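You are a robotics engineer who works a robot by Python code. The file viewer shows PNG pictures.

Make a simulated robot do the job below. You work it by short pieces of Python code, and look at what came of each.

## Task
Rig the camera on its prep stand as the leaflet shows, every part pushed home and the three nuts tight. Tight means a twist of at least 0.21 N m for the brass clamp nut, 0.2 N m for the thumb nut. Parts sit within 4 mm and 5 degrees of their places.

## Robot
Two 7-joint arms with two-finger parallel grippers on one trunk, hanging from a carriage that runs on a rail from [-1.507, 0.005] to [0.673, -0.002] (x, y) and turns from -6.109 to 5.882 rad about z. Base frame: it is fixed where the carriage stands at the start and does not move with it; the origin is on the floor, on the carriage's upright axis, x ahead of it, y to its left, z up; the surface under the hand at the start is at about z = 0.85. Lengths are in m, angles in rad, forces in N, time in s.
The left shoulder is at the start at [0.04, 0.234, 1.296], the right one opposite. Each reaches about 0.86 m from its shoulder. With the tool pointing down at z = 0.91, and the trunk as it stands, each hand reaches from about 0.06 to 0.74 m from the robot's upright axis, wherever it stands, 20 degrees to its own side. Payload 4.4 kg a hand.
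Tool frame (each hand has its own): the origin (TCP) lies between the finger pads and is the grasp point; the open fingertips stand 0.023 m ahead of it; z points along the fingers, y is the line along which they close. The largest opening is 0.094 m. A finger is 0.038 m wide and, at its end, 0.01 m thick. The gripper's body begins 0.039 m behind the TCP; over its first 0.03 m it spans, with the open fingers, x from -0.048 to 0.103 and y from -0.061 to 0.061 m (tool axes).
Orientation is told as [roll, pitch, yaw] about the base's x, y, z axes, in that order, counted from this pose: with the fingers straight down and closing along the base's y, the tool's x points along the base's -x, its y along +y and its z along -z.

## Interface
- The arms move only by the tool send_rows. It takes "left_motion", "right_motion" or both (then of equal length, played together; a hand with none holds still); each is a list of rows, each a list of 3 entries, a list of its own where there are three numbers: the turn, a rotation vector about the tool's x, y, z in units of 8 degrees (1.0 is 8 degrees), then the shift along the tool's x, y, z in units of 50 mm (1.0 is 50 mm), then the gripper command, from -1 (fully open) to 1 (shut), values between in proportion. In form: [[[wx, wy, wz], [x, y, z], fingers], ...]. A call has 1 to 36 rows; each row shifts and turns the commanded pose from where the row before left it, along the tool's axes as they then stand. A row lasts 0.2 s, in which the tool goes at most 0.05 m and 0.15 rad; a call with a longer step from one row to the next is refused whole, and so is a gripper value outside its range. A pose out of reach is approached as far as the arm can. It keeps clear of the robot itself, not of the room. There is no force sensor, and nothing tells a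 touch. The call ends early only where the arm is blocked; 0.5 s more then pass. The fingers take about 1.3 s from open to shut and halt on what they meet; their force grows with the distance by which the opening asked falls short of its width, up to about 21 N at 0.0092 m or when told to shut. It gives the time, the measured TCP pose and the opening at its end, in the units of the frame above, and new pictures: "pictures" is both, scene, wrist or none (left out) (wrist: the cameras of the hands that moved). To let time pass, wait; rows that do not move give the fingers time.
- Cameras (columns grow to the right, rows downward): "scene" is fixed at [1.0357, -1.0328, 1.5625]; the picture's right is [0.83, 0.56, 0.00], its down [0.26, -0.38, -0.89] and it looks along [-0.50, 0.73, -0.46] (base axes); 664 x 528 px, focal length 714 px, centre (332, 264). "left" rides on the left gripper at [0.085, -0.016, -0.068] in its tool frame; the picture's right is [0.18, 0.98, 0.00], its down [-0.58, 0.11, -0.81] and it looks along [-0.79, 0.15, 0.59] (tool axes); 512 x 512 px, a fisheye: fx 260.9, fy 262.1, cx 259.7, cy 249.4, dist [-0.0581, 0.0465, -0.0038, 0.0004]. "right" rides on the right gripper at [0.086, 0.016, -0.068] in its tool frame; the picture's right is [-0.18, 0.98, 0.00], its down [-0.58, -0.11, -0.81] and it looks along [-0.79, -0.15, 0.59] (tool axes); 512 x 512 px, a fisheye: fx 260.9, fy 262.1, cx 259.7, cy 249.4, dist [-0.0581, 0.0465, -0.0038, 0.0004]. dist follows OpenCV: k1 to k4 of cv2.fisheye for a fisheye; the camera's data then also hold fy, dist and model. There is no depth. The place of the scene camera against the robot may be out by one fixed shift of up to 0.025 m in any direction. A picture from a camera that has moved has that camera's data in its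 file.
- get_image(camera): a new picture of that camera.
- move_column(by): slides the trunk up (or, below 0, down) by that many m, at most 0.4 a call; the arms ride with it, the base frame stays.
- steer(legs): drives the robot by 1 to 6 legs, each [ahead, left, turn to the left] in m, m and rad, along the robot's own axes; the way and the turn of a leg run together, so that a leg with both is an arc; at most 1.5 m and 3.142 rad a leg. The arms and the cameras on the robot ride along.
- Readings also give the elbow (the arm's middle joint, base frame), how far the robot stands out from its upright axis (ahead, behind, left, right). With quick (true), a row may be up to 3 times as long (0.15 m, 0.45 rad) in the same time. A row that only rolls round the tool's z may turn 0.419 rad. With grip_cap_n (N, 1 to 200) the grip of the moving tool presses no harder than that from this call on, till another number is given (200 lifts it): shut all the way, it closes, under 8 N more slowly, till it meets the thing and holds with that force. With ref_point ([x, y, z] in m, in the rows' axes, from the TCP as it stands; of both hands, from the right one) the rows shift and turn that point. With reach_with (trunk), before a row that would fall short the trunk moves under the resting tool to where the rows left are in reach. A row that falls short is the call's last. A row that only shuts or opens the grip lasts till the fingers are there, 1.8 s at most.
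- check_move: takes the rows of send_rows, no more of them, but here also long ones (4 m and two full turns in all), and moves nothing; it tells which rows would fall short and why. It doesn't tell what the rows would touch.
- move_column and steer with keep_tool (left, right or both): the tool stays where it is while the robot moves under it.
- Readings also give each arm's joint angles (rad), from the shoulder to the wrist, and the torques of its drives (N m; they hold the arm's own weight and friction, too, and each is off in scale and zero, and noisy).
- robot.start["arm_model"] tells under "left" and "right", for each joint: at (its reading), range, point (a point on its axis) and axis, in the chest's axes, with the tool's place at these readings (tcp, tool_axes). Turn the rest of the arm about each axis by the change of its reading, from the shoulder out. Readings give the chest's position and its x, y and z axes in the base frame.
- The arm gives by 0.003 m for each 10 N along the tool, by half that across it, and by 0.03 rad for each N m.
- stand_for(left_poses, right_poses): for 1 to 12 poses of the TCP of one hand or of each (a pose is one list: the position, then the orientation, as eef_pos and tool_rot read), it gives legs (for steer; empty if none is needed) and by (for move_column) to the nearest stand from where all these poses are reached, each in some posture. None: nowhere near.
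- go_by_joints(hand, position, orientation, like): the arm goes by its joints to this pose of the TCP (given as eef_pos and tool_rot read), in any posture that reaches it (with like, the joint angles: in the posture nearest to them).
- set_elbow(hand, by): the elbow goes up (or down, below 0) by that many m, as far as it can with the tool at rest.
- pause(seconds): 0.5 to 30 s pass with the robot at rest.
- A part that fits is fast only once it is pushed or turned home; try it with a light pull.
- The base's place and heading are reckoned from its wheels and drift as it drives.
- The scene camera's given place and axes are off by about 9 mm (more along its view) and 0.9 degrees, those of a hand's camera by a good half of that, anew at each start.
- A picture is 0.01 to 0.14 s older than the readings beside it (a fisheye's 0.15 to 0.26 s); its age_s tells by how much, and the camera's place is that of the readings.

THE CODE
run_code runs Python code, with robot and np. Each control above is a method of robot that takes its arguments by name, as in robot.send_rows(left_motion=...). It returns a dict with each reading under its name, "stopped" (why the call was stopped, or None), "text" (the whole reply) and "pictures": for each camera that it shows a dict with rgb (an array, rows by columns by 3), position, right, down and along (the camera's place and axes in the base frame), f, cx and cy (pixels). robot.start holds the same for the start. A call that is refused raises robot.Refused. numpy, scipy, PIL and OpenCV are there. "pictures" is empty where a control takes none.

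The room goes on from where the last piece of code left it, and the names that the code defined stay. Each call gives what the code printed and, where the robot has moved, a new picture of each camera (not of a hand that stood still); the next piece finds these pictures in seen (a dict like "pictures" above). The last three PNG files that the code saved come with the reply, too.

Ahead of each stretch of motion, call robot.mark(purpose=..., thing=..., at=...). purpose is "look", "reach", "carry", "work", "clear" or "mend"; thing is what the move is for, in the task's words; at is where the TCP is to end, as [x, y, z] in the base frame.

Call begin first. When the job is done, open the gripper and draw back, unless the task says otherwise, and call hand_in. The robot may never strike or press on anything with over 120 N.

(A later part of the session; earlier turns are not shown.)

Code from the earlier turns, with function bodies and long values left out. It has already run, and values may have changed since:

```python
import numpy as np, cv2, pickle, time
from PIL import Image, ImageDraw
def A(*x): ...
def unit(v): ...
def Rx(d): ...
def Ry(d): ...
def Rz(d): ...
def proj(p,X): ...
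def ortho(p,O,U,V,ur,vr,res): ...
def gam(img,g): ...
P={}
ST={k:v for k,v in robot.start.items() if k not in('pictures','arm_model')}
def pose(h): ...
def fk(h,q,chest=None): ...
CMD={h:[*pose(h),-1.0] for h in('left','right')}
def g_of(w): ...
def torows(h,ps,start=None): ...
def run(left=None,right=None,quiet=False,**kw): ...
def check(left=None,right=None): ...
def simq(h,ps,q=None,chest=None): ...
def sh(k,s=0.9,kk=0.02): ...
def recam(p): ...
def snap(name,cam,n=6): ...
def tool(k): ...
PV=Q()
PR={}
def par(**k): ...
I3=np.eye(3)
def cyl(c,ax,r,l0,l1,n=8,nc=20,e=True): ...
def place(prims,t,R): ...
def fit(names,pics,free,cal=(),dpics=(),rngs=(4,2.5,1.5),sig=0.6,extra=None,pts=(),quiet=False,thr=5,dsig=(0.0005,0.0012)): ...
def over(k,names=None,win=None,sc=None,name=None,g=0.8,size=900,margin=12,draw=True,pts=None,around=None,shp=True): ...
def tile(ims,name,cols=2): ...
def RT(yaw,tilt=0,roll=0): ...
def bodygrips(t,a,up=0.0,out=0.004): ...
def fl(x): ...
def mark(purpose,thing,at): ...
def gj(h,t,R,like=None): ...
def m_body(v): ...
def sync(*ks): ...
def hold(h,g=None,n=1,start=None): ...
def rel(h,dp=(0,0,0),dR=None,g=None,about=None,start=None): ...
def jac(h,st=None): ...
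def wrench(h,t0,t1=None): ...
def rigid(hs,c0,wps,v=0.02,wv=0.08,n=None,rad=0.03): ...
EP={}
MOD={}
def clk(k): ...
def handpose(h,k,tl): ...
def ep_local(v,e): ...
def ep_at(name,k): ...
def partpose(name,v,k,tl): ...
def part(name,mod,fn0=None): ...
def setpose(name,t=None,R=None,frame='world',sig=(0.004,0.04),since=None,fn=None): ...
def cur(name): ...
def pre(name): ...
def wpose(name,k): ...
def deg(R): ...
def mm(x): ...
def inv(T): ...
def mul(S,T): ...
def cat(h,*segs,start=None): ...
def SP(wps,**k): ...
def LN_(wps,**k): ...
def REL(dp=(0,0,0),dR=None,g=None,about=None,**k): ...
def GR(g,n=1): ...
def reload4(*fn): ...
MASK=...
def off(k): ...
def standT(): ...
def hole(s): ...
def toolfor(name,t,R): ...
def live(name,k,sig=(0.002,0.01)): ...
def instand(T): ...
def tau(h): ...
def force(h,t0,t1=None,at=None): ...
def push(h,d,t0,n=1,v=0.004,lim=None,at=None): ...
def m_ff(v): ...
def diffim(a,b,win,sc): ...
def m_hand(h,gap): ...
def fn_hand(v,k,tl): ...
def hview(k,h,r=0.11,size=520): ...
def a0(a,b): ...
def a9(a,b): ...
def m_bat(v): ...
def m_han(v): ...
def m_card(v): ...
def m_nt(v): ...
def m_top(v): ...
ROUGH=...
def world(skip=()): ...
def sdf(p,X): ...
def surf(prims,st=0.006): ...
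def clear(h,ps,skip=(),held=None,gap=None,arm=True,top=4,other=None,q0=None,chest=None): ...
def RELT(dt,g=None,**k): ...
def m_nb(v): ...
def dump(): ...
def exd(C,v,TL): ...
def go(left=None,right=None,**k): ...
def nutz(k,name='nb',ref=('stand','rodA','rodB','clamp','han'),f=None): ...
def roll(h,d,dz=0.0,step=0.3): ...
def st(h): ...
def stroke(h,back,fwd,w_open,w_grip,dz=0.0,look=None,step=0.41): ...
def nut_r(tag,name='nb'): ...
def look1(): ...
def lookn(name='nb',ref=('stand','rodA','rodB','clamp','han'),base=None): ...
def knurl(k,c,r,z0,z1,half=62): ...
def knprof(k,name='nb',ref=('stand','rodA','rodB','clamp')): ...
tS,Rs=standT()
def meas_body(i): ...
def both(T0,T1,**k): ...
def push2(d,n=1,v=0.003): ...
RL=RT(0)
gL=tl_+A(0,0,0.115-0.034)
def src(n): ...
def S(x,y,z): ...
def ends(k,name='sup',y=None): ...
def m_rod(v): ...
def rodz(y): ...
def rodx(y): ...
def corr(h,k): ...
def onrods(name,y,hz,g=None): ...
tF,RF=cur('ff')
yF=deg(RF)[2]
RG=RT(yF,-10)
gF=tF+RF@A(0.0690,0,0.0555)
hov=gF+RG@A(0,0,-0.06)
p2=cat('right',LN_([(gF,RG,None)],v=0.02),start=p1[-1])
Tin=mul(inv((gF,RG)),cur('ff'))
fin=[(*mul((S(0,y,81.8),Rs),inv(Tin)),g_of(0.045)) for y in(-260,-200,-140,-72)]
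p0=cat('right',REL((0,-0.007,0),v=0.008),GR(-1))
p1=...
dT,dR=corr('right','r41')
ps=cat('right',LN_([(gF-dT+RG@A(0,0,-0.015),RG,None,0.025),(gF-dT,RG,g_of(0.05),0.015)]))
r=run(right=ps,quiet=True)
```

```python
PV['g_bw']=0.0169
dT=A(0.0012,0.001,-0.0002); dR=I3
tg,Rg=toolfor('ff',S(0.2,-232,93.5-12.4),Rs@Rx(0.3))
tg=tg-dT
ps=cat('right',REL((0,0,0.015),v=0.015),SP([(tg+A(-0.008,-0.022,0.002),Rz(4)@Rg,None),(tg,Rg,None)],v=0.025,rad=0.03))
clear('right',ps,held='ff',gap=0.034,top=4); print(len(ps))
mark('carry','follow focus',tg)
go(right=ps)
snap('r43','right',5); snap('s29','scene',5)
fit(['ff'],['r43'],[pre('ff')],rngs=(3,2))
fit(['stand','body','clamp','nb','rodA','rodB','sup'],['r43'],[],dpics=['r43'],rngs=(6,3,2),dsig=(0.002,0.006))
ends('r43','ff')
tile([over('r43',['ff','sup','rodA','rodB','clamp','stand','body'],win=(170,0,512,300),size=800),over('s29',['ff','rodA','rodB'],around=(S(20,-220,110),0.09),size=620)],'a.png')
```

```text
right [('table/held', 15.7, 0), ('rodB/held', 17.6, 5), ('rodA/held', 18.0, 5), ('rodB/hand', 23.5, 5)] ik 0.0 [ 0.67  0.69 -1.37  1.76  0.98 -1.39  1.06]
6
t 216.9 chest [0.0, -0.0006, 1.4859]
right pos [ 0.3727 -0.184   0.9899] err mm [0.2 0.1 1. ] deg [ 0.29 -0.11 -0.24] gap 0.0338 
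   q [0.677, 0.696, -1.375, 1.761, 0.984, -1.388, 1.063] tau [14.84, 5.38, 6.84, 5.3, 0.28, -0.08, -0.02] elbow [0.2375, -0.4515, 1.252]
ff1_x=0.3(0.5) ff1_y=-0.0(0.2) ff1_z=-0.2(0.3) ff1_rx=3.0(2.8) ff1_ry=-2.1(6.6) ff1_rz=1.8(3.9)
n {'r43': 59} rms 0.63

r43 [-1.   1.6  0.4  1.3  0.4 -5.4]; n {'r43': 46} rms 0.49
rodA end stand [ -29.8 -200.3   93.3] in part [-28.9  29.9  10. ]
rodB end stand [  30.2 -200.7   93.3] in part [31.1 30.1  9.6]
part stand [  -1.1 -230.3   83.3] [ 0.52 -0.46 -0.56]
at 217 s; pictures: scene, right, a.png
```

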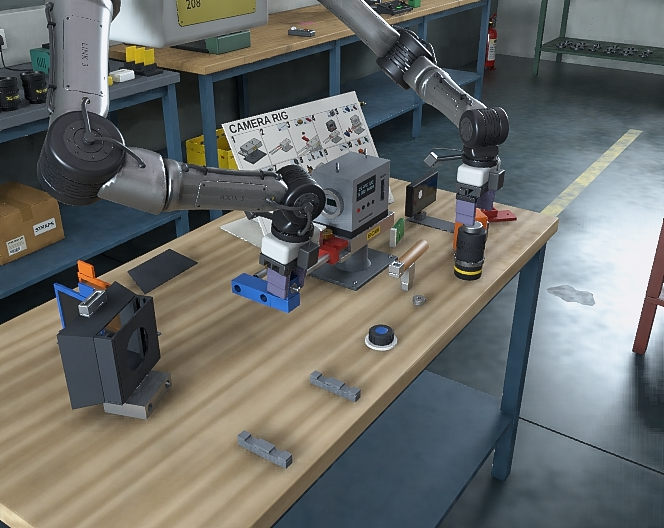

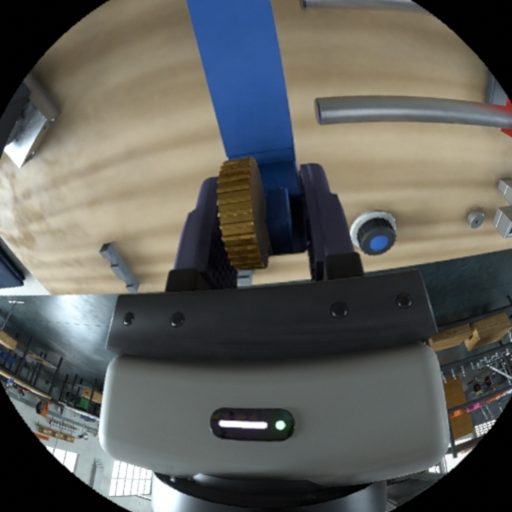

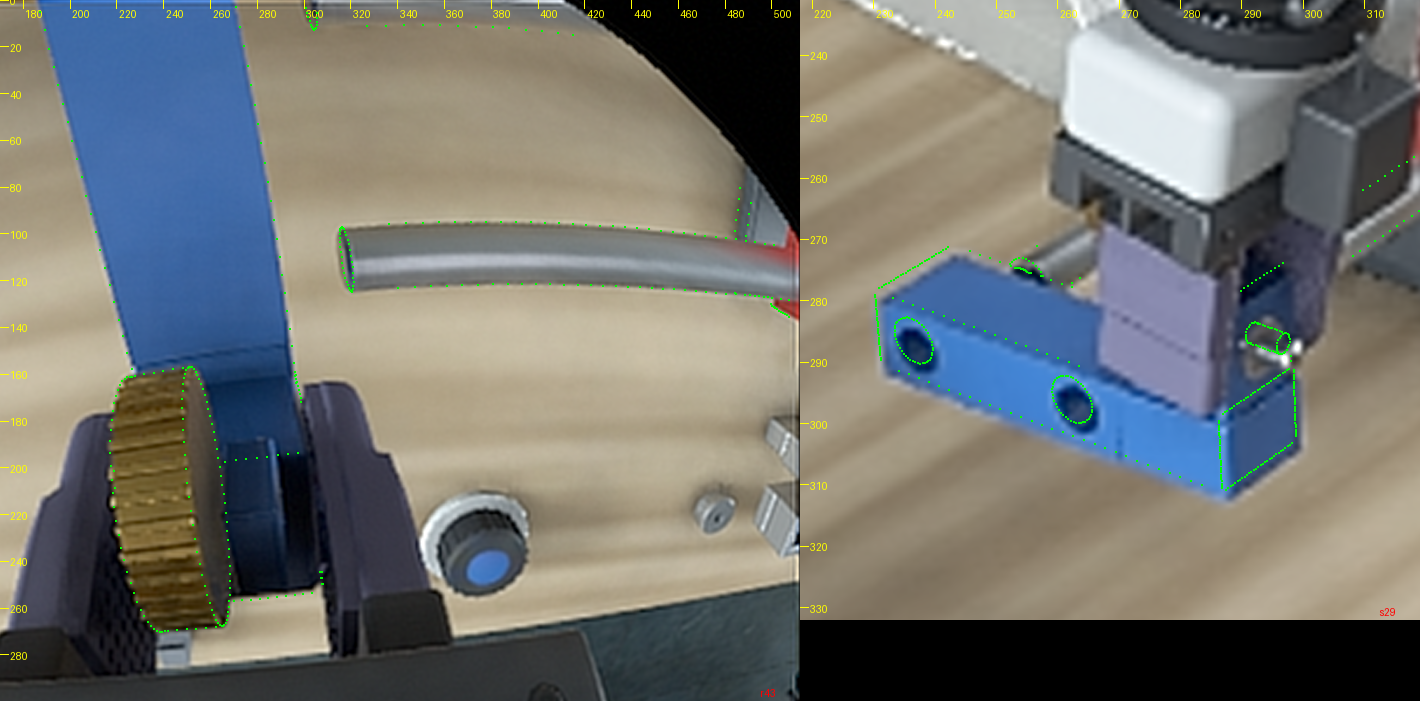

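```python
def scenefit(name,k,sig,rngs=(3,2,1.5),quiet=True):
    """world pose of a part from one picture, starting from its present estimate; leaves the records as they were"""
    old=list(EP[name]); T0=wpose(name,k); f=setpose(name,*T0,sig=sig,since=clk(k)); fit([name],[k],[f],rngs=rngs,quiet=quiet); T1=cur(name); EP[name]=old; return T1
for sg in((1e-4,1e-4,0.004),(0.001,0.001,0.004)):
    T1=scenefit('ff','s29',(sg,(0.003,0.02,0.003))); print('ff',mm(instand(T1)[0]),deg(instand(T1)[1]))
for k in('s24','s28'):
    for r_ in('rodA','rodB'):
        T1=scenefit(r_,k,((1e-4,1e-4,0.004),(0.01,1e-4,1e-4))); print(k,r_,mm(Rs.T@(T1[0]+T1[1]@A(0,-0.15,0)-tS)),mm(Rs.T@(T1[0]+T1[1]@A(0,0.0,0)-tS)))
# the support as the scene saw it when it was on the rods / before it
for k in('s25','s26','s28'):
    T1=scenefit('sup',k,((1e-4,1e-4,0.004),0.003)); print(k,'sup',mm(instand(T1)[0]),'hand says',mm(instand(wpose('sup',k))[0]))
T1=scenefit('ff','s24',((1e-4,1e-4,0.004),0.003)); print('ff on table',mm(instand(T1)[0]))
```

```text
ff [  -1.1 -230.3   80.2] [ 0.44  0.13 -0.42]
ff [  -0.1 -229.9   80.2] [ 0.51 -0.27 -0.43]
s24 rodA [ -29.8 -200.3   92.6] [-30.  -50.3  93.2]
s24 rodB [  30.2 -200.7   92.7] [ 30.  -50.7  93.2]
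s28 rodA [ -29.8 -200.3   91.7] [-30.  -50.3  92.7]
s28 rodB [  30.2 -200.6   92.1] [ 30.  -50.6  92.8]
s25 sup [   1.  -247.9   82. ] hand says [   1.  -247.9   81.6]
s26 sup [  0.4 -56.6  81.9] hand says [  0.4 -56.6  82.3]
s28 sup [  0.  -46.3  80.7] hand says [  0.  -46.3  81.3]
ff on table [ -33.5 -311.9    0.3]
at 217 s; pictures: none, as the robot has not moved
```

```python
P['r43']['d'][2]-=0.002; recam(P['r43'])
o=S(-1,-230,93)
t0=tau('right')
ps=cat('right',REL((0.0007,0.010,0.0003),Rz(0.45)@Ry(0.15),about=o,v=0.011),REL((0.0,0.011,0),v=0.004))
go(right=ps,quiet=True); st('right')
snap('r44','right',4)
fit(['stand','body','clamp','nb','rodA','rodB','sup'],['r44'],[],dpics=['r44'],rngs=(6,3,2),dsig=(0.002,0.006))
ends('r44','ff')
tile([over('r44',['ff','sup','rodA','rodB','clamp','stand','body'],win=(170,0,512,300),size=800)],'a.png')
```

```text
z [ 373.  -163.   988.3] err [-0.3 -0.4 -0.7] [ 0.07 -0.03 -0.08] F [-0.6 -0.3 -0.5] q7 1.084 tau7 0.04 gap 0.0338 t 218.1

r44 [-0.8  0.2  0.8  0.3  0.3 -4.1]; n {'r44': 44} rms 0.36
rodA end stand [ -29.8 -200.3   93.3] in part [-29.6  11.2  11.7]
rodB end stand [  30.2 -200.7   93.3] in part [30.4 10.6 11.5]
part stand [  -0.1 -211.3   81.6] [ 0.43 -0.18  0.21]
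at 218 s; pictures: scene, right, a.png
```

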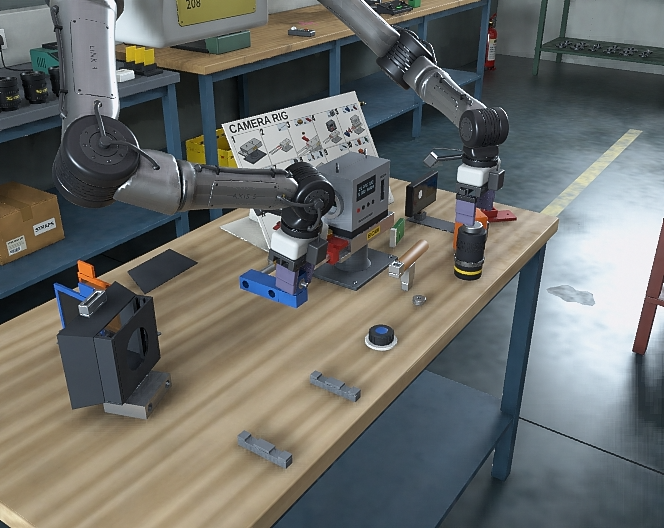

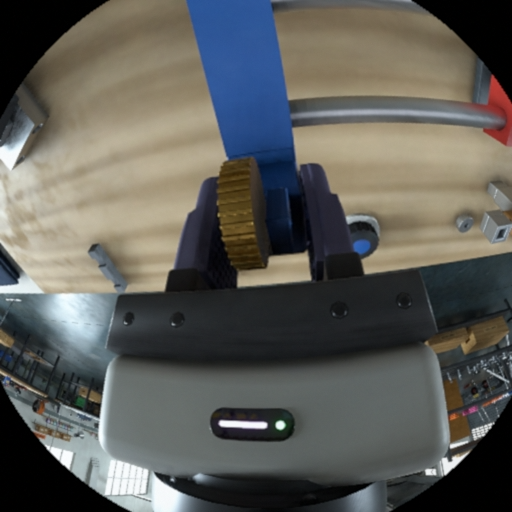

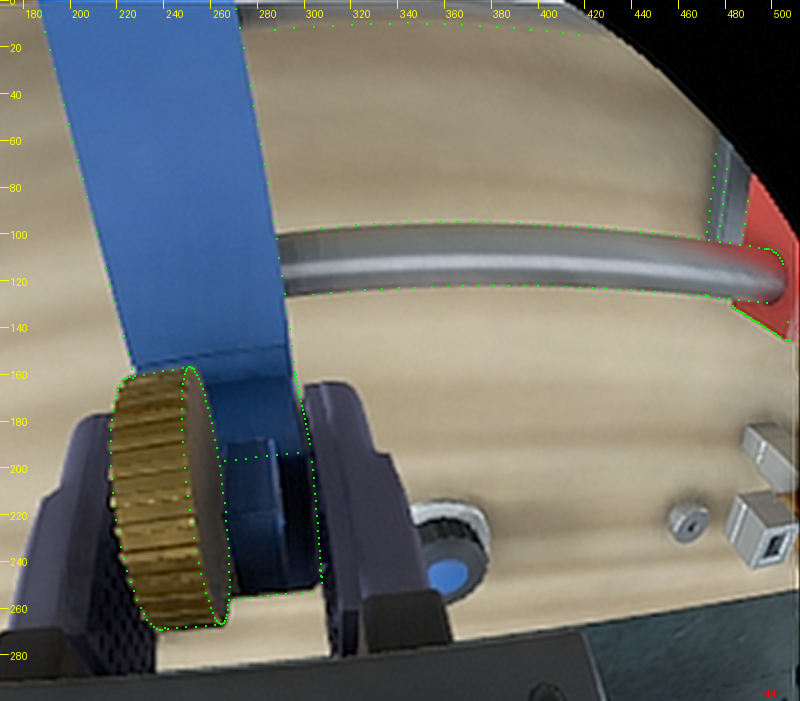

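```python
mark('work','follow focus',CMD['right'][0]+A(0,0.14,0))
dirn=A(0.005,1,0.005)
for L,v in((0.026,0.013),(0.105,0.027)):
    r=run(right=cat('right',REL(dirn*L,v=v)),quiet=True); st('right')
    if r['stopped'] or pose('right')[0][1]-CMD['right'][0][1]<-0.004: break
run(right=hold('right'),quiet=True)
snap('r45','right',4); snap('s30','scene',4)
fit(['stand','body','clamp','nb','rodA','rodB','sup'],['r45'],[],dpics=['r45'],rngs=(6,3,2),dsig=(0.002,0.006))
ends('r45','ff')
tile([over('r45',['ff','sup','rodA','rodB','clamp','stand','body'],win=(170,0,512,300),size=800),over('s30',['ff','rodA','rodB','sup'],around=(S(20,-70,110),0.09),size=620)],'a.png')
```

```text
z [ 372.7 -134.1  987.9] err [-0.7  2.5 -1.2] [ 0.07  0.03 -0.08] F [-1.1 -0.7 -0.7] q7 1.119 tau7 -0.03 gap 0.0338 t 219.2
z [373.1 -32.7 990.2] err [-0.9 -1.1  0.5] [-0.55 -0.2   0.15] F [ -1.4  -7.7 -13.8] q7 1.223 tau7 0.11 gap 0.0338 t 220.5

r45 [-0.2 -1.2  0.1  4.   0.7 -4.3]; n {'r45': 192} rms 0.65
rodA end stand [ -29.8 -200.3   93.3] in part [ -30.2 -117.1   11. ]
rodB end stand [  30.2 -200.7   93.3] in part [  29.8 -118.    10.6]
part stand [ -0.6 -82.9  82.8] [ 0.13 -0.35  0.52]
at 221 s; pictures: scene, right, a.png
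```

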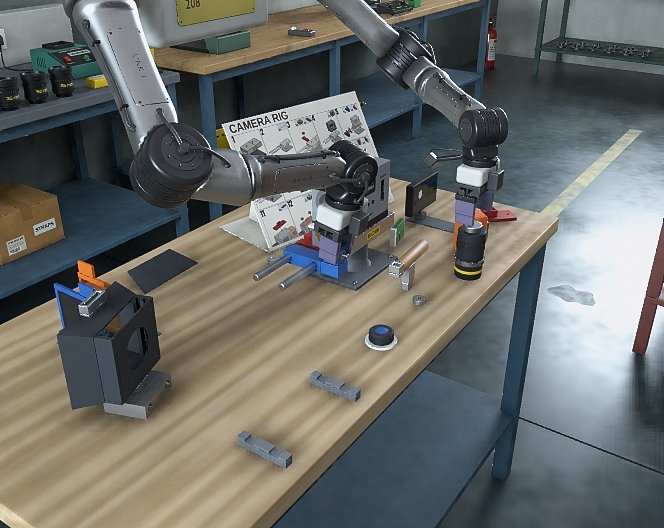

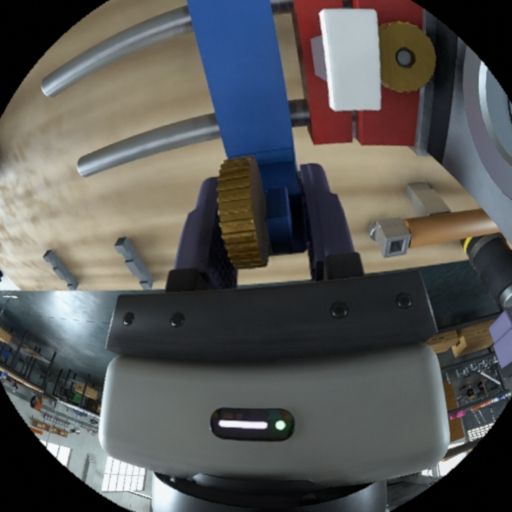

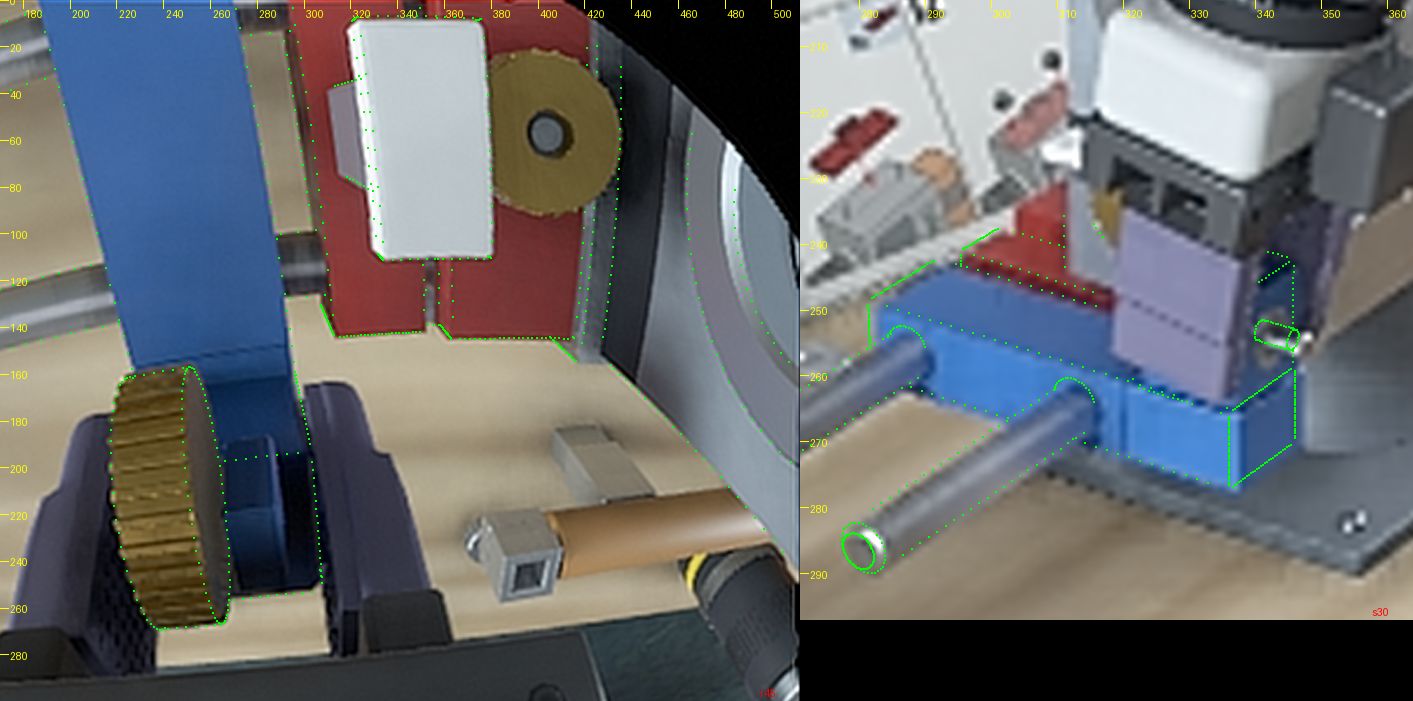

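```python
fit(['sup','clamp','stand'],['r45'],[pre('sup')],dpics=['r45'],rngs=(3,2),dsig=(0.002,0.006)); print(mm(instand(cur('sup'))[0]))
t0=tau('right')
run(right=cat('right',REL((0,0.010,-0.0004),v=0.005)),quiet=True); st('right')
push('right',(0,0.004,0),t0,n=3,v=0.004,lim=14)
run(right=hold('right'),quiet=True)
snap('r46','right',4)
f=live('sup','r46',sig=((0.0003,0.003,0.0003),0.004))
fit(['stand','body','clamp','nb','rodA','rodB','sup'],['r46'],[f],dpics=['r46'],rngs=(6,3,2),dsig=(0.002,0.006))
fit(['ff'],['r46'],[pre('ff')],rngs=(3,2))
print('sup',mm(instand(cur('sup'))[0]),deg(instand(cur('sup'))[1]));ends('r46','ff')
tile([over('r46',['ff','sup','rodA','rodB','clamp','stand','body'],win=(200,0,430,200),size=1100,draw=False)],'a.png')
```

```text
sup2_x=0.0(0.1) sup2_y=0.0(0.1) sup2_z=-0.8(0.4) sup2_rx=-1.1(2.7) sup2_ry=-0.2(2.6) sup2_rz=1.3(2.5)
r45 [-0.5 -1.2  0.4  2.4  2.1 -4.2]; n {'r45': 93} rms 0.61
[  0.  -46.3  80.9]
z [373.  -23.4 990. ] err [-1.  -1.8  0.7] [-0.5   0.03  0.25] F [-0.7 -0.7  5. ] q7 1.229 tau7 0.22 gap 0.0338 t 221.9
pos [373.2 -22.9 989.8] err [-0.8 -5.3  0.5] [-0.78  0.02  0.19] F [-1.  -7.3  6.1] gap 0.0338
pos [373.4 -21.8 990.1] err [-0.6 -8.2  0.8] [-1.35  0.36  0.4 ] F [ -2.  -14.8   8.4] gap 0.0338
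sup3_x=0.3(0.2) sup3_y=1.5(0.2) sup3_z=-0.0(0.3) sup3_rx=-3.4(3.1) sup3_ry=0.9(2.6) sup3_rz=-0.2(3.3)
r46 [ 0.8 -0.1 -1.   1.1  1.  -8.5]; n {'r46': 185} rms 0.64
ff1_x=0.0(0.1) ff1_y=-0.1(0.1) ff1_z=0.7(0.2) ff1_rx=0.1(1.6) ff1_ry=-0.8(2.2) ff1_rz=-1.4(2.4)
n {'r46': 70} rms 0.66
sup [  0.3 -44.8  80.8] [-0.26  0.04  0.07]
rodA end stand [ -29.8 -200.3   93.3] in part [ -30.4 -128.1    9.2]
rodB end stand [  30.2 -200.7   93.3] in part [  29.6 -129.     9.5]
part stand [ -0.5 -72.1  81.8] [-0.98  0.27  0.46]
at 223 s; pictures: scene, right, a.png
```

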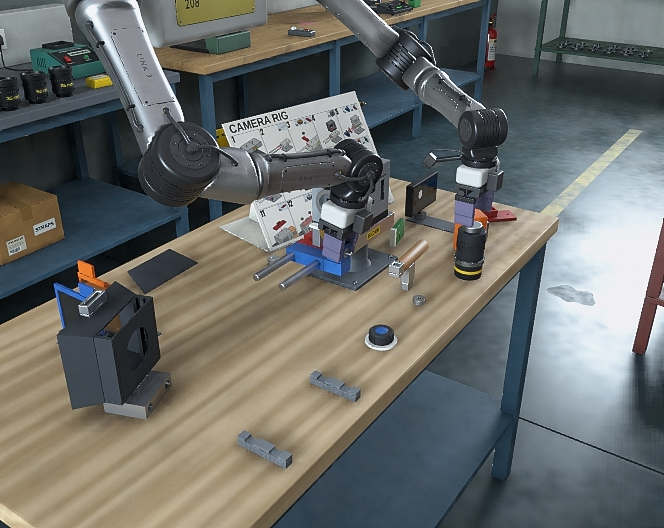

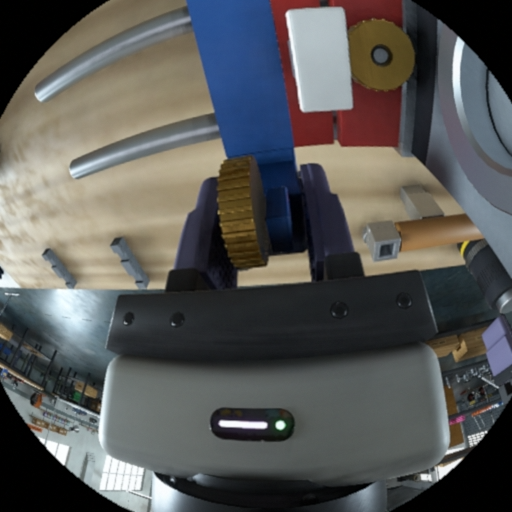

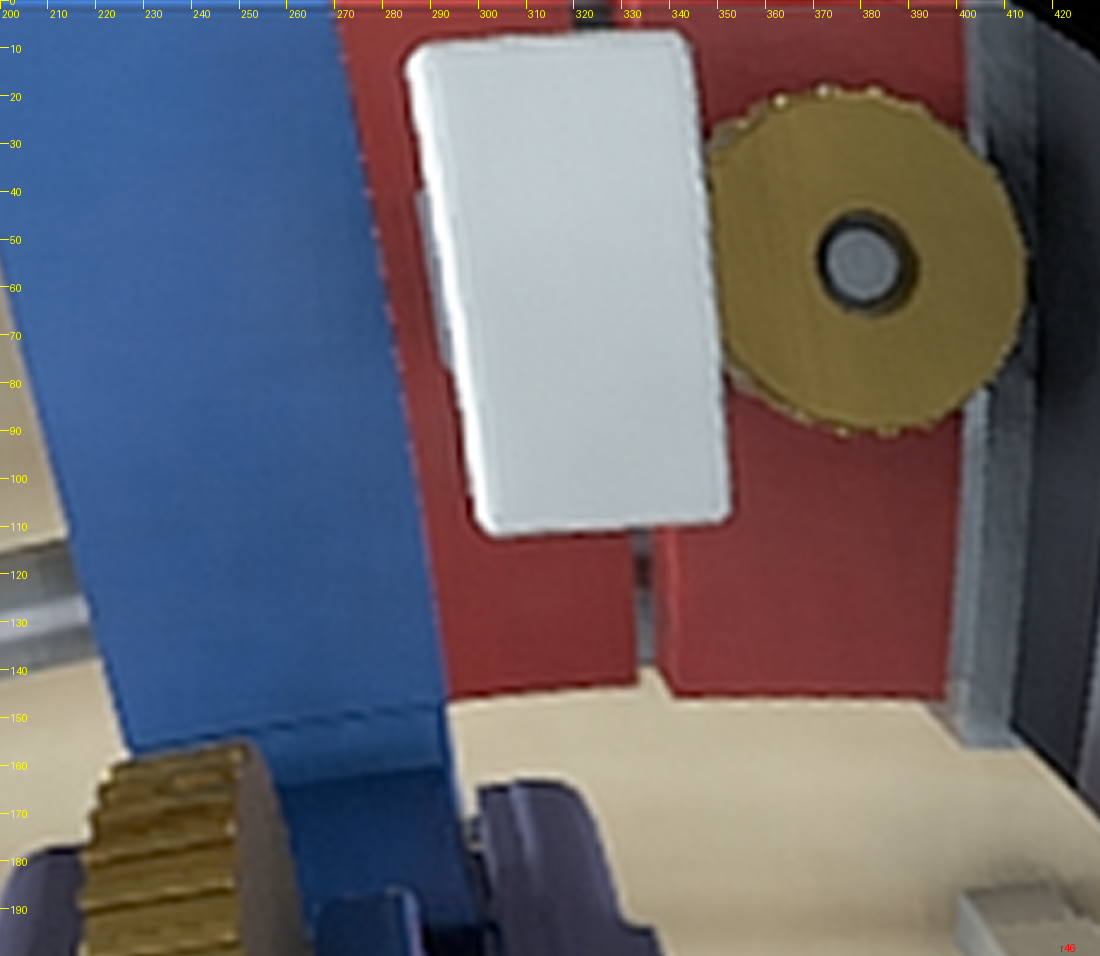

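```python
tL=cur('lens')[0]
cand=[]
for k,p in P.items():
    v=tL+A(0,0,0.05)-p['position']; d=np.linalg.norm(v)
    if v@p['along']<=0.2*d: continue
    uv=proj(p,tL+A(0,0,0.05)); H,W=p['rgb'].shape[:2]
    if 15<uv[0]<W-15 and 15<uv[1]<H-15 and (p['cam']=='scene' and k in('s1','s24') or p['cam']!='scene' and uv[1]<np.interp(uv[0],*MASK[p['cam']])-10):
        cand.append((round(d/p['f']*1000,2),k,round(np.degrees(np.arcsin(-v[2]/d)))))
print(sorted(cand)[:16])
def side(k,c,w=0.045,z0=-0.015,z1=0.135,res=0.00025):
    p=P[k]; v=c-p['position']; u=unit(np.cross(v,A(0,0,1)))
    im=ortho(p if p['cam']=='scene' else sh(k),c,u,A(0,0,-1),(-w,w),(-z1,-z0),res); im=Image.fromarray(gam(im.astype(float),0.65).astype(np.uint8)); d=ImageDraw.Draw(im)
    for z in np.arange(0,z1,0.01): y=(z1-z)/res; d.line([(0,y),(10,y)],fill=(255,0,0)); d.text((12,y-5),str(int(round(z*1000))),fill=(255,0,0))
    for x in(-0.03,0.03): d.line([((w+x)/res,0),((w+x)/res,25)],fill=(255,0,0))
    d.text((im.width-30,2),k,fill=(255,0,0)); return np.array(im)
ks=[c[1] for c in sorted(cand) if c[2]<45][:3]
tile([side(k,tL) for k in ['s24']+ks],'a.png',4)
```

```text
[(0.65, 'l18', 21), (0.66, 'l19', 19), (0.7, 'l14', 23), (0.73, 'l43', 64), (1.3, 'l17', 37), (1.33, 'lb2', 47), (1.33, 'lb4', 47), (1.35, 'lb3', 47), (1.35, 'lb5', 47), (1.37, 'lb1', 48), (1.41, 'l26', 24), (1.41, 'l27', 24), (1.42, 'lb0', 50), (1.44, 'l25', 23), (1.45, 't11', 23), (1.46, 'r46', 28)]
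at 223 s; pictures: a.png
```

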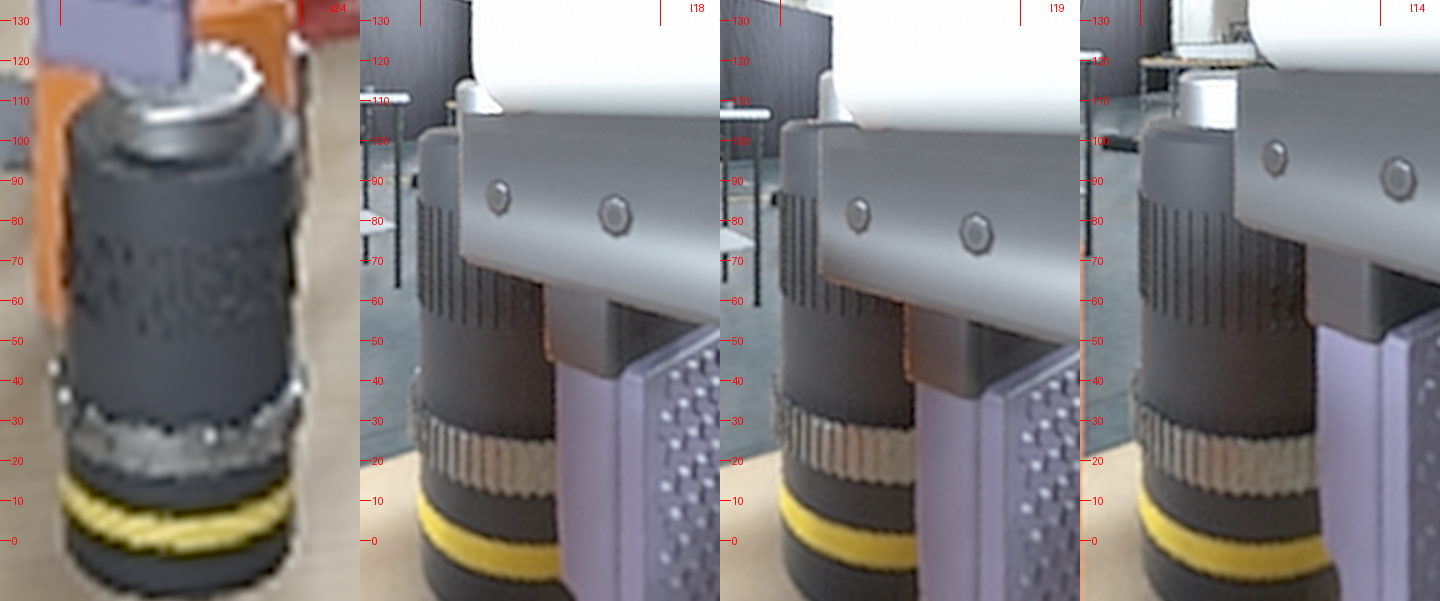

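```python
par(l_gr=(0.031,0.001),l_g0=(0.029,0.001),l_g1=(0.041,0.001))
def m_lens(v): return [cyl((0,0,0),'z',v.l_r,0,v.l_h,n=10,nc=24),cyl((0,0,0),'z',v.l_mr,v.l_h-0.001,v.l_H,n=2,nc=24),cyl((0,0,0),'z',v.l_gr,v.l_g0,v.l_g1,e=False)]
MOD['lens']=m_lens
setpose('ff',S(0,-72,81.3),Rs,sig=((0.0003,0.001,0.0005),0.005),since=ST['clock']+0.01)
dL,dRL=corr('left','l43'); print(mm(dL),deg(dRL))
TinL=mul(inv((gL,RL)),cur('lens')); print(mm(TinL[0]))
RH=RT(0,0,-90); lensF=A(0.47,-0.05,1.13)       # front of the lens at the pass
hL=lensF+A(0,TinL[0][2],0)
a=cat('left',LN_([(gL,RL,None)],v=0.025))
b=cat('left',REL((0,0,0.02),v=0.02),SP([(A(0.522,0.235,1.06),RT(0,0,-12),None),(A(0.495,0.13,1.13),RT(0,0,-60),None),(hL,RH,None)],v=0.035),start=a[-1])
clear('left',a,top=4)
EP['lens'].append(dict(frame='left',fn=lambda v:TinL,**{'from':1e9}))
clear('left',b,held='lens',gap=0.058,top=5,q0=simq('left',a)[-1][0]); print(len(b))
qs=simq('left',a+b); print(np.round([q for q,e in qs][::2],2)); print(fk('left',qs[-1][0])[2][3])
EP['lens'].pop()
RR=RT(90,12); gR=lensF+A(0,0.063,0)-RR@A(0,0,0.012)
ROUGH['lensH']=[cyl(lensF,'y',0.029,0,0.103),cyl(lensF,'y',0.031,0.029,0.041)]
clear('right',[(gR+RR@A(0,0,-d),RR,g_of(0.08)) for d in(0.06,0.03,0)],other=(hL,RH),top=4)
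W_=place(m_hand('left',0.058),hL,RH); X=gR+surf(m_hand('right',0.058))@RR.T; print('closed',min(sdf(p,X).min() for p in W_)); del ROUGH['lensH']
```

```text
[-0.1  0.2  2.6] [ 0.31 -0.14  0.31]
[ 0.  0. 81.]
left [('lens/hand', 8.4, 2), ('bat/hand', 17.9, 2), ('han/hand', 51.0, 2), ('table/hand', 58.5, 2)] ik 0.0 [ 0.61  0.49 -1.    1.15  0.81 -1.26  0.54]
left [('body/arm', 5.2, 14), ('table/held', 20.5, 0), ('bat/hand', 25.7, 0), ('bat/held', 39.5, 0), ('body/hand', 49.8, 14)] ik 0.0 [ 0.28  0.26 -0.45  1.48  1.89 -1.16  0.06]
15
[[ 0.63  0.56 -0.98  1.32  0.83 -1.38  0.6 ]
 [ 0.61  0.49 -1.    1.15  0.81 -1.26  0.54]
 [ 0.62  0.56 -0.96  1.33  0.88 -1.35  0.57]
 [ 0.63  0.63 -0.88  1.5   1.02 -1.42  0.6 ]
 [ 0.58  0.64 -0.78  1.56  1.2  -1.37  0.56]
 [ 0.52  0.62 -0.68  1.59  1.38 -1.29  0.49]
 [ 0.45  0.57 -0.59  1.6   1.54 -1.24  0.41]
 [ 0.37  0.47 -0.53  1.58  1.69 -1.18  0.3 ]
 [ 0.3   0.33 -0.47  1.52  1.83 -1.16  0.14]]
[0.1661 0.3133 1.1415]
right [('other hand/hand', -3.3, 2), ('lensH/hand', 9.3, 2), ('other hand/arm', 68.5, 2), ('body/hand', 78.7, 2)] ik 0.0 [ 1.03  0.33 -1.4   1.68  1.12 -1.4  -0.28]
closed 0.010000000000000026
at 223 s; pictures: none, as the robot has not moved
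```

```python
lensF=A(0.47,-0.035,1.165); hL=lensF+A(0,0.081,0); gR=lensF+A(0,0.063,0)-RR@A(0,0,0.012)
gL2=gL-A(-0.0001,0.0002,0.0015)
a=cat('left',LN_([(gL2,RL,None)],v=0.02))
b=cat('left',REL((0,0,0.02),g=1,v=0.02),SP([(A(0.522,0.24,1.07),RT(0,0,-12),None),(A(0.495,0.15,1.155),RT(0,0,-60),None),(hL,RH,None)],v=0.035),start=a[-1])
ar=cat('right',REL((0.0003,-0.0075,0),v=0.008),GR(g_of(0.048)))
hovR=gR+RR@A(0,0,-0.075)
br=cat('right',RELT((0,0,-0.045),v=0.023),SP([(A(0.40,-0.05,1.14),RT(15,-6),g_of(0.08)),(hovR+A(-0.02,-0.05,0.005),RT(70,8),None),(hovR,RR,None)],v=0.035,n=len(b)-3),start=ar[-1])
br=br+[br[-1]]*(len(b)-len(br))
EP['lens'].append(dict(frame='left',fn=lambda v:TinL,**{'from':1e9}))
clear('left',b,held='lens',gap=0.058,top=5,q0=simq('left',a)[-1][0]); print(len(b),len(br))
EP['lens'].pop()
clear('right',ar[1:]+br,top=5)
def between(pl_,pr_,gl,gr,heldL=None,heldR=None):
    out=[]
    for (t,R,_),(u,Q_,_) in zip(pl_,pr_):
        W_=place(m_hand('left',gl),t,R)+(place(MOD[heldL[0]](PV),*mul((t,R),heldL[1])) if heldL else [])
        X=u+surf(m_hand('right',gr)+(place(MOD[heldR[0]](PV),*heldR[1]) if heldR else []))@Q_.T
        out.append(round(min(sdf(p,X).min() for p in W_ if p['k'] in('box','cyl'))*1000))
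    print('between',out)
between(b,br,0.058,0.08,heldL=('lens',TinL))
print(max(np.linalg.norm(np.diff([p[0] for p in br],axis=0),axis=1)))
r=check(left=a+b,right=ar+[ar[-1]]*(len(a)-len(ar))+br)
```

```text
left [('table/held', 19.0, 0), ('bat/hand', 25.7, 0), ('body/arm', 33.9, 14), ('bat/held', 39.7, 0), ('han/held', 52.9, 2)] ik 0.0 [ 0.28  0.31 -0.44  1.59  1.9  -1.15  0.16]
15 15
right [('ff/hand', 5.3, 0), ('clamp/hand', 9.1, 0), ('sup/hand', 13.5, 0), ('rodB/hand', 22.4, 0), ('body/hand', 25.0, 0)] ik 0.0 [ 1.18  0.34 -1.31  1.8   1.27 -1.56 -0.19]
between [181, 183, 193, 203, 206, 198, 183, 169, 158, 145, 129, 99, 67, 37, 32]
0.040126577634735365
every row is in reach
at 223 s; pictures: scene
```

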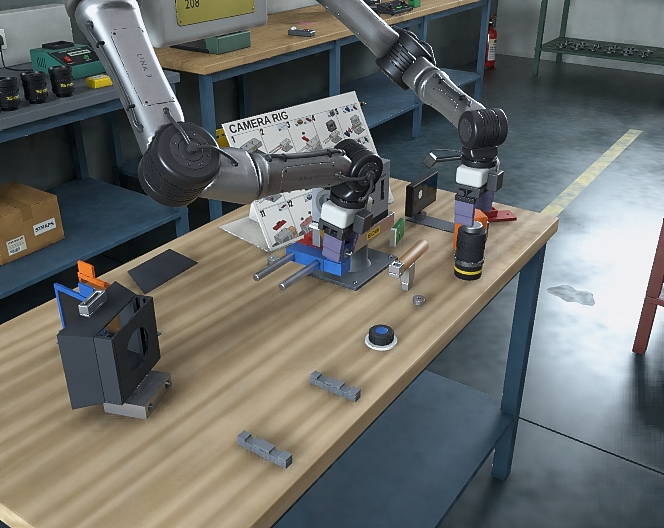

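```python
def steps(h,ps,start=None):
    r=np.array([[np.linalg.norm(x[0])*np.radians(8),np.linalg.norm(x[1])*0.05] for x in torows(h,ps,start)]); return np.round(r.max(0),3)
print(steps('right',br,ar[-1]),steps('left',b,a[-1]))
mark('reach','lens',gL2)
r=run(left=a,right=[ar[0]]*len(a),quiet=True)
if not r['stopped']:
    run(left=hold('left',1.0),right=hold('right',g_of(0.048)))
    snap('l44','left',4); snap('r47','right',4); snap('s31','scene',4)
    fit(['bat','han','lens'],['l44'],[],dpics=['l44'],rngs=(6,3,2),dsig=(0.002,0.006))
    print(mm(mul(inv(tool('l44')),cur('lens'))[0]))
    fit(['stand','body','clamp','nb','rodA','rodB','sup','ff'],['r47'],[pre('ff'),pre('sup')],dpics=['r47'],rngs=(4,2),dsig=(0.002,0.006),quiet=True) if False else None
    tile([over('l44',['lens','bat'],win=(100,0,450,300),size=700),over('r47',['ff','sup'],win=(170,0,512,300),size=700,draw=False)],'a.png')
```

```text
[0.149 0.04 ] [0.13  0.035]
t 226.3 chest [-0.0002, 0.0002, 1.4868]
left pos [0.526  0.2476 0.9332] err mm [1.9 0.  2.2] deg [-0.17  0.06  0.17] gap 0.058 
   q [0.613, 0.475, -0.988, 1.136, 0.806, -1.262, 0.532] tau [16.32, 6.55, 8.09, 3.54, -0.26, -0.15, 0.03] elbow [0.2533, 0.3819, 1.2144]
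right pos [ 0.3764 -0.0211  0.99  ] err mm [ 2.1 -0.   0.7] deg [0.29 0.03 0.06] gap 0.0479 
   q [0.703, 0.311, -1.403, 1.574, 0.916, -1.497, 1.22] tau [15.27, -0.35, 5.94, 4.8, 0.21, -0.11, 0.04] elbow [0.2808, -0.3182, 1.2105]

l44 [ 0.9  0.7 -1.1  7.7 -9.2 -8.8]; n {'l44': 90} rms 0.63
[ 3.2 -0.9 80.6]
at 226 s; pictures: scene, right, left, a.png
```

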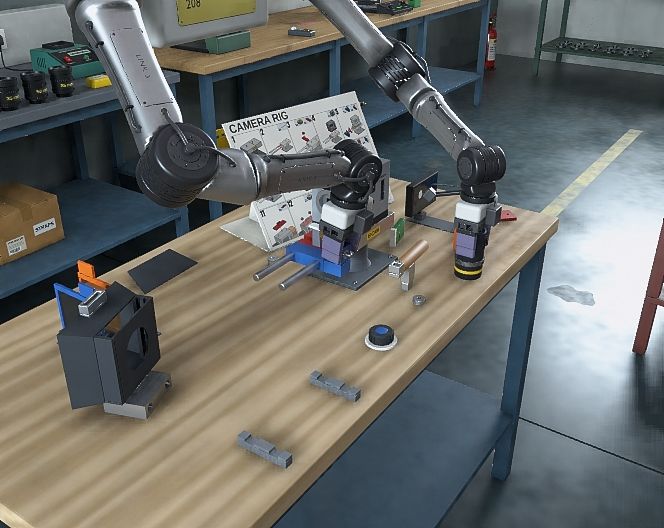

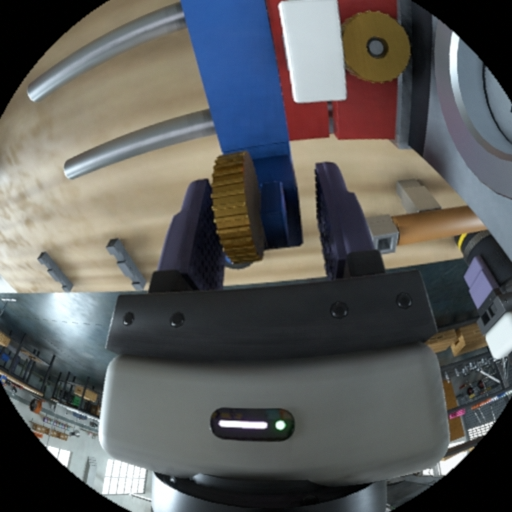

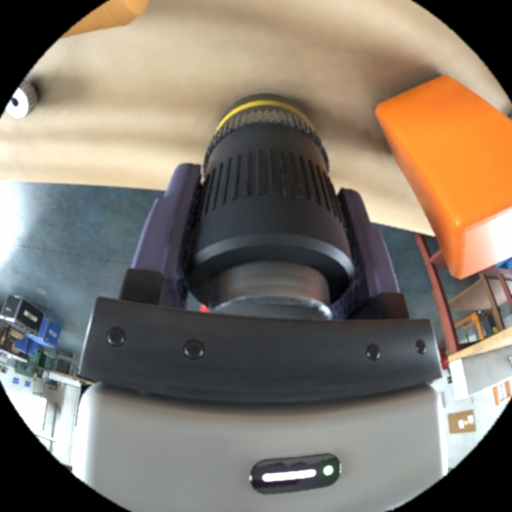

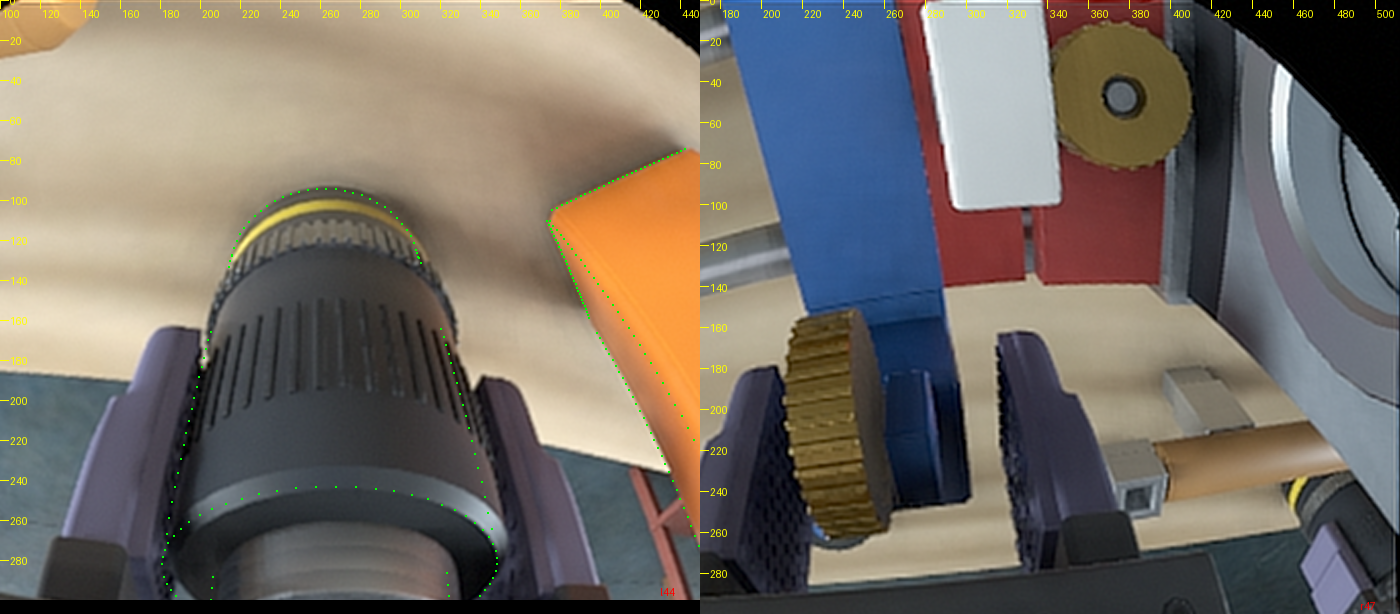

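```python
f=setpose('lens',A(0.002,0,0.081),TinL[1],frame='left',sig=((0.002,0.0005,0.002),(0.01,0.02,1e-4)),since=clk('l44'))
mark('carry','lens',hL)
go(left=b,right=br)
snap('l45','left',4); snap('r48','right',4); snap('s32','scene',4)
f=live('lens','r48',sig=(0.003,(0.02,1e-4,0.02)))
fit(['lens'],['r48','s32'],[f],rngs=(8,4,2))
print('lens',mm(cur('lens')[0]),cur('lens')[1][:,2],'in right',mm(mul(inv(tool('r48')),cur('lens'))[0]))
tile([over('r48',['lens'],size=700,margin=50),over('s32',['lens'],size=700,margin=40)],'a.png')
```

```text
t 230.6 chest [0.0004, 0.002, 1.4858]
left pos [0.4708 0.0451 1.1656] err mm [ 0.8 -0.9  0.6] deg [0.33 0.12 0.23] gap 0.058 
   q [0.284, 0.297, -0.436, 1.59, 1.881, -1.147, 0.173] tau [15.16, 1.13, 6.9, 7.93, 1.48, 0.59, -0.04] elbow [0.1685, 0.3305, 1.1468]
right pos [0.4699 0.0107 1.2495] err mm [-0.1  0.8 -0.6] deg [-0.08 -0.06 -0.23] gap 0.0799 
   q [1.185, 0.346, -1.316, 1.801, 1.278, -1.557, -0.187] tau [20.28, 0.42, 8.31, 2.12, 0.05, 0.11, 0.01] elbow [0.3802, -0.3307, 1.3586]
lens2_x=-1.9(0.2) lens2_y=-1.0(0.2) lens2_z=1.6(0.4) lens2_rx=2.5(6.7) lens2_ry=0.0(0.1) lens2_rz=-1.4(3.5)
n {'r48': 36, 's32': 42} rms 0.55
lens [ 467.5  -36.6 1166.8] [-0.0036  1.      0.0082] in right [64.   2.  71.2]
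at 231 s; pictures: scene, right, left, a.png
```

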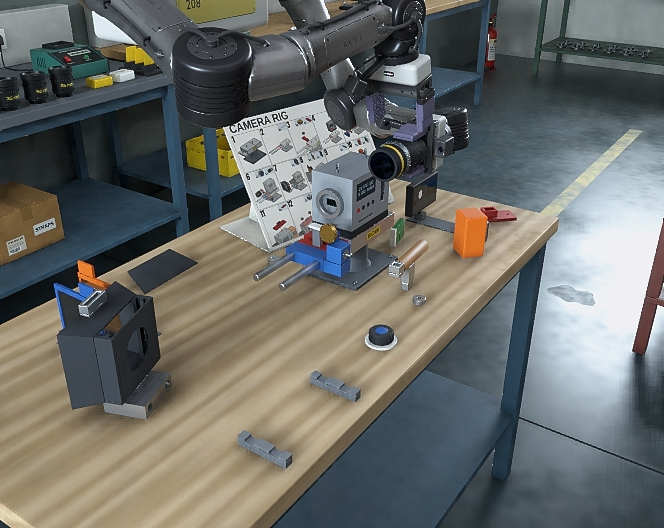

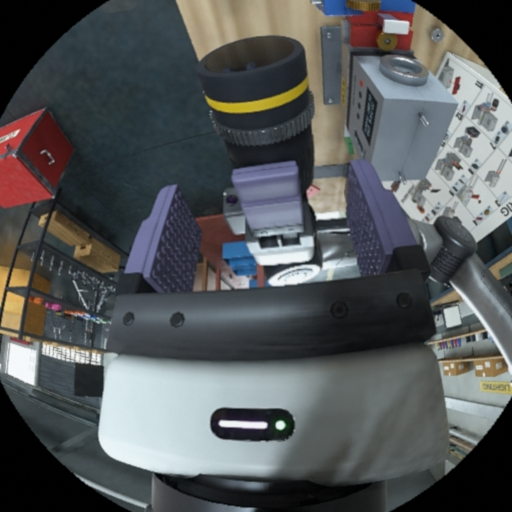

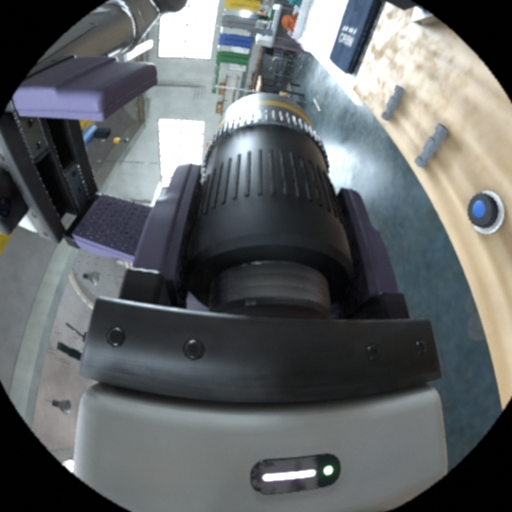

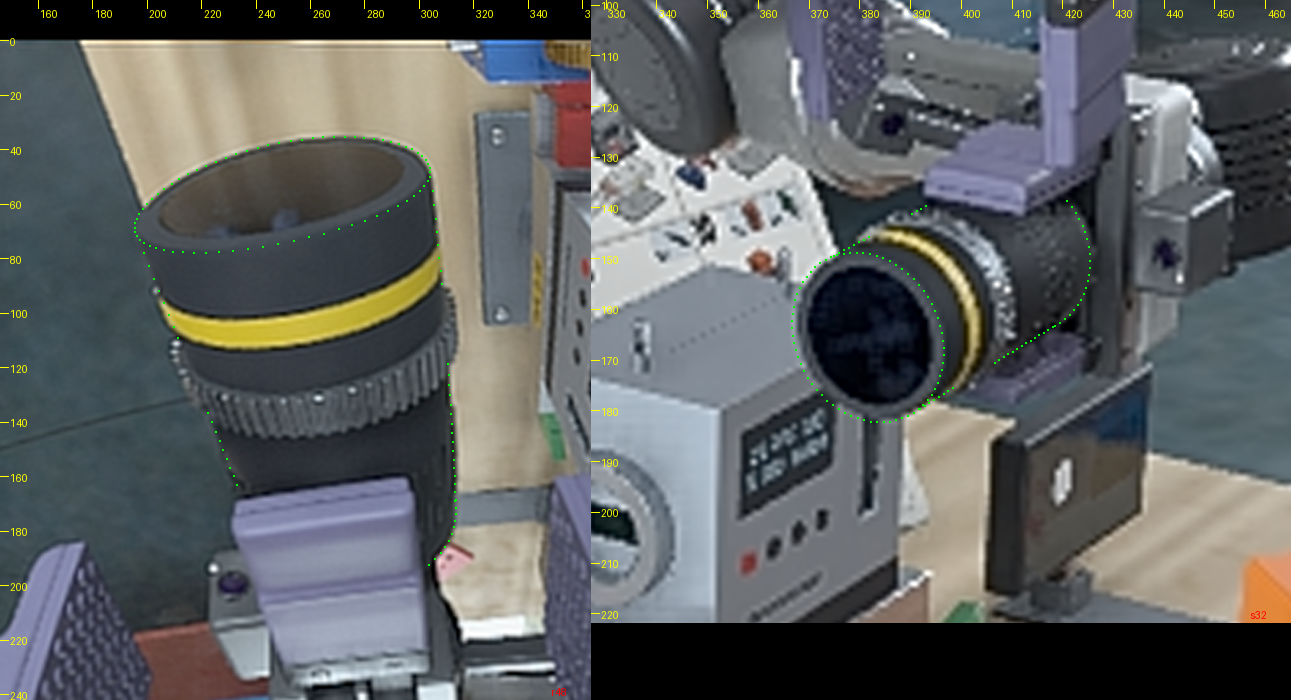

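```python
dT,dR=corr('right','r48')
gR2=cur('lens')[0]-dT+A(0,0.063,0)-RR@A(0,0,0.012)
ps=cat('right',LN_([(gR2+RR@A(0,0,-0.02),RR,None,0.028),(gR2,RR,g_of(0.072),0.012)]))
mark('reach','lens',gR2)
r=go(right=ps,quiet=True)
snap('r49','right',3)
T1=scenefit('lens','r49',(0.003,(0.01,1e-4,0.01)),rngs=(6,3,2)); e=mul(inv(tool('r49')),T1); print(mm(e[0]+e[1][:,2]*0.063),e[1][:,2])
if not r['stopped'] and abs((e[0]+e[1][:,2]*0.063)[1])<0.003:
    run(right=hold('right',1.0))
    snap('r50','right',3); snap('l46','left',3)
    tile([over('r50',['lens'],size=700,margin=50),over('l46',['lens'],size=700,win=(0,0,512,400),draw=False)],'a.png')
```

```text
[-0.1  2.1 11.5] [-0.9796  0.0102  0.2005]
t 233.4 chest [0.0004, 0.002, 1.4858]
right pos [0.4671 0.0229 1.178 ] err mm [-0.7  0.4 -1. ] deg [-0.03  0.17  0.16] gap 0.0575 
   q [1.087, 0.312, -1.382, 1.719, 1.169, -1.459, -0.232] tau [20.55, 1.01, 8.72, 1.64, -0.42, 0.14, 0.17] elbow [0.3653, -0.3195, 1.3208]
at 233 s; pictures: scene, right, a.png
```

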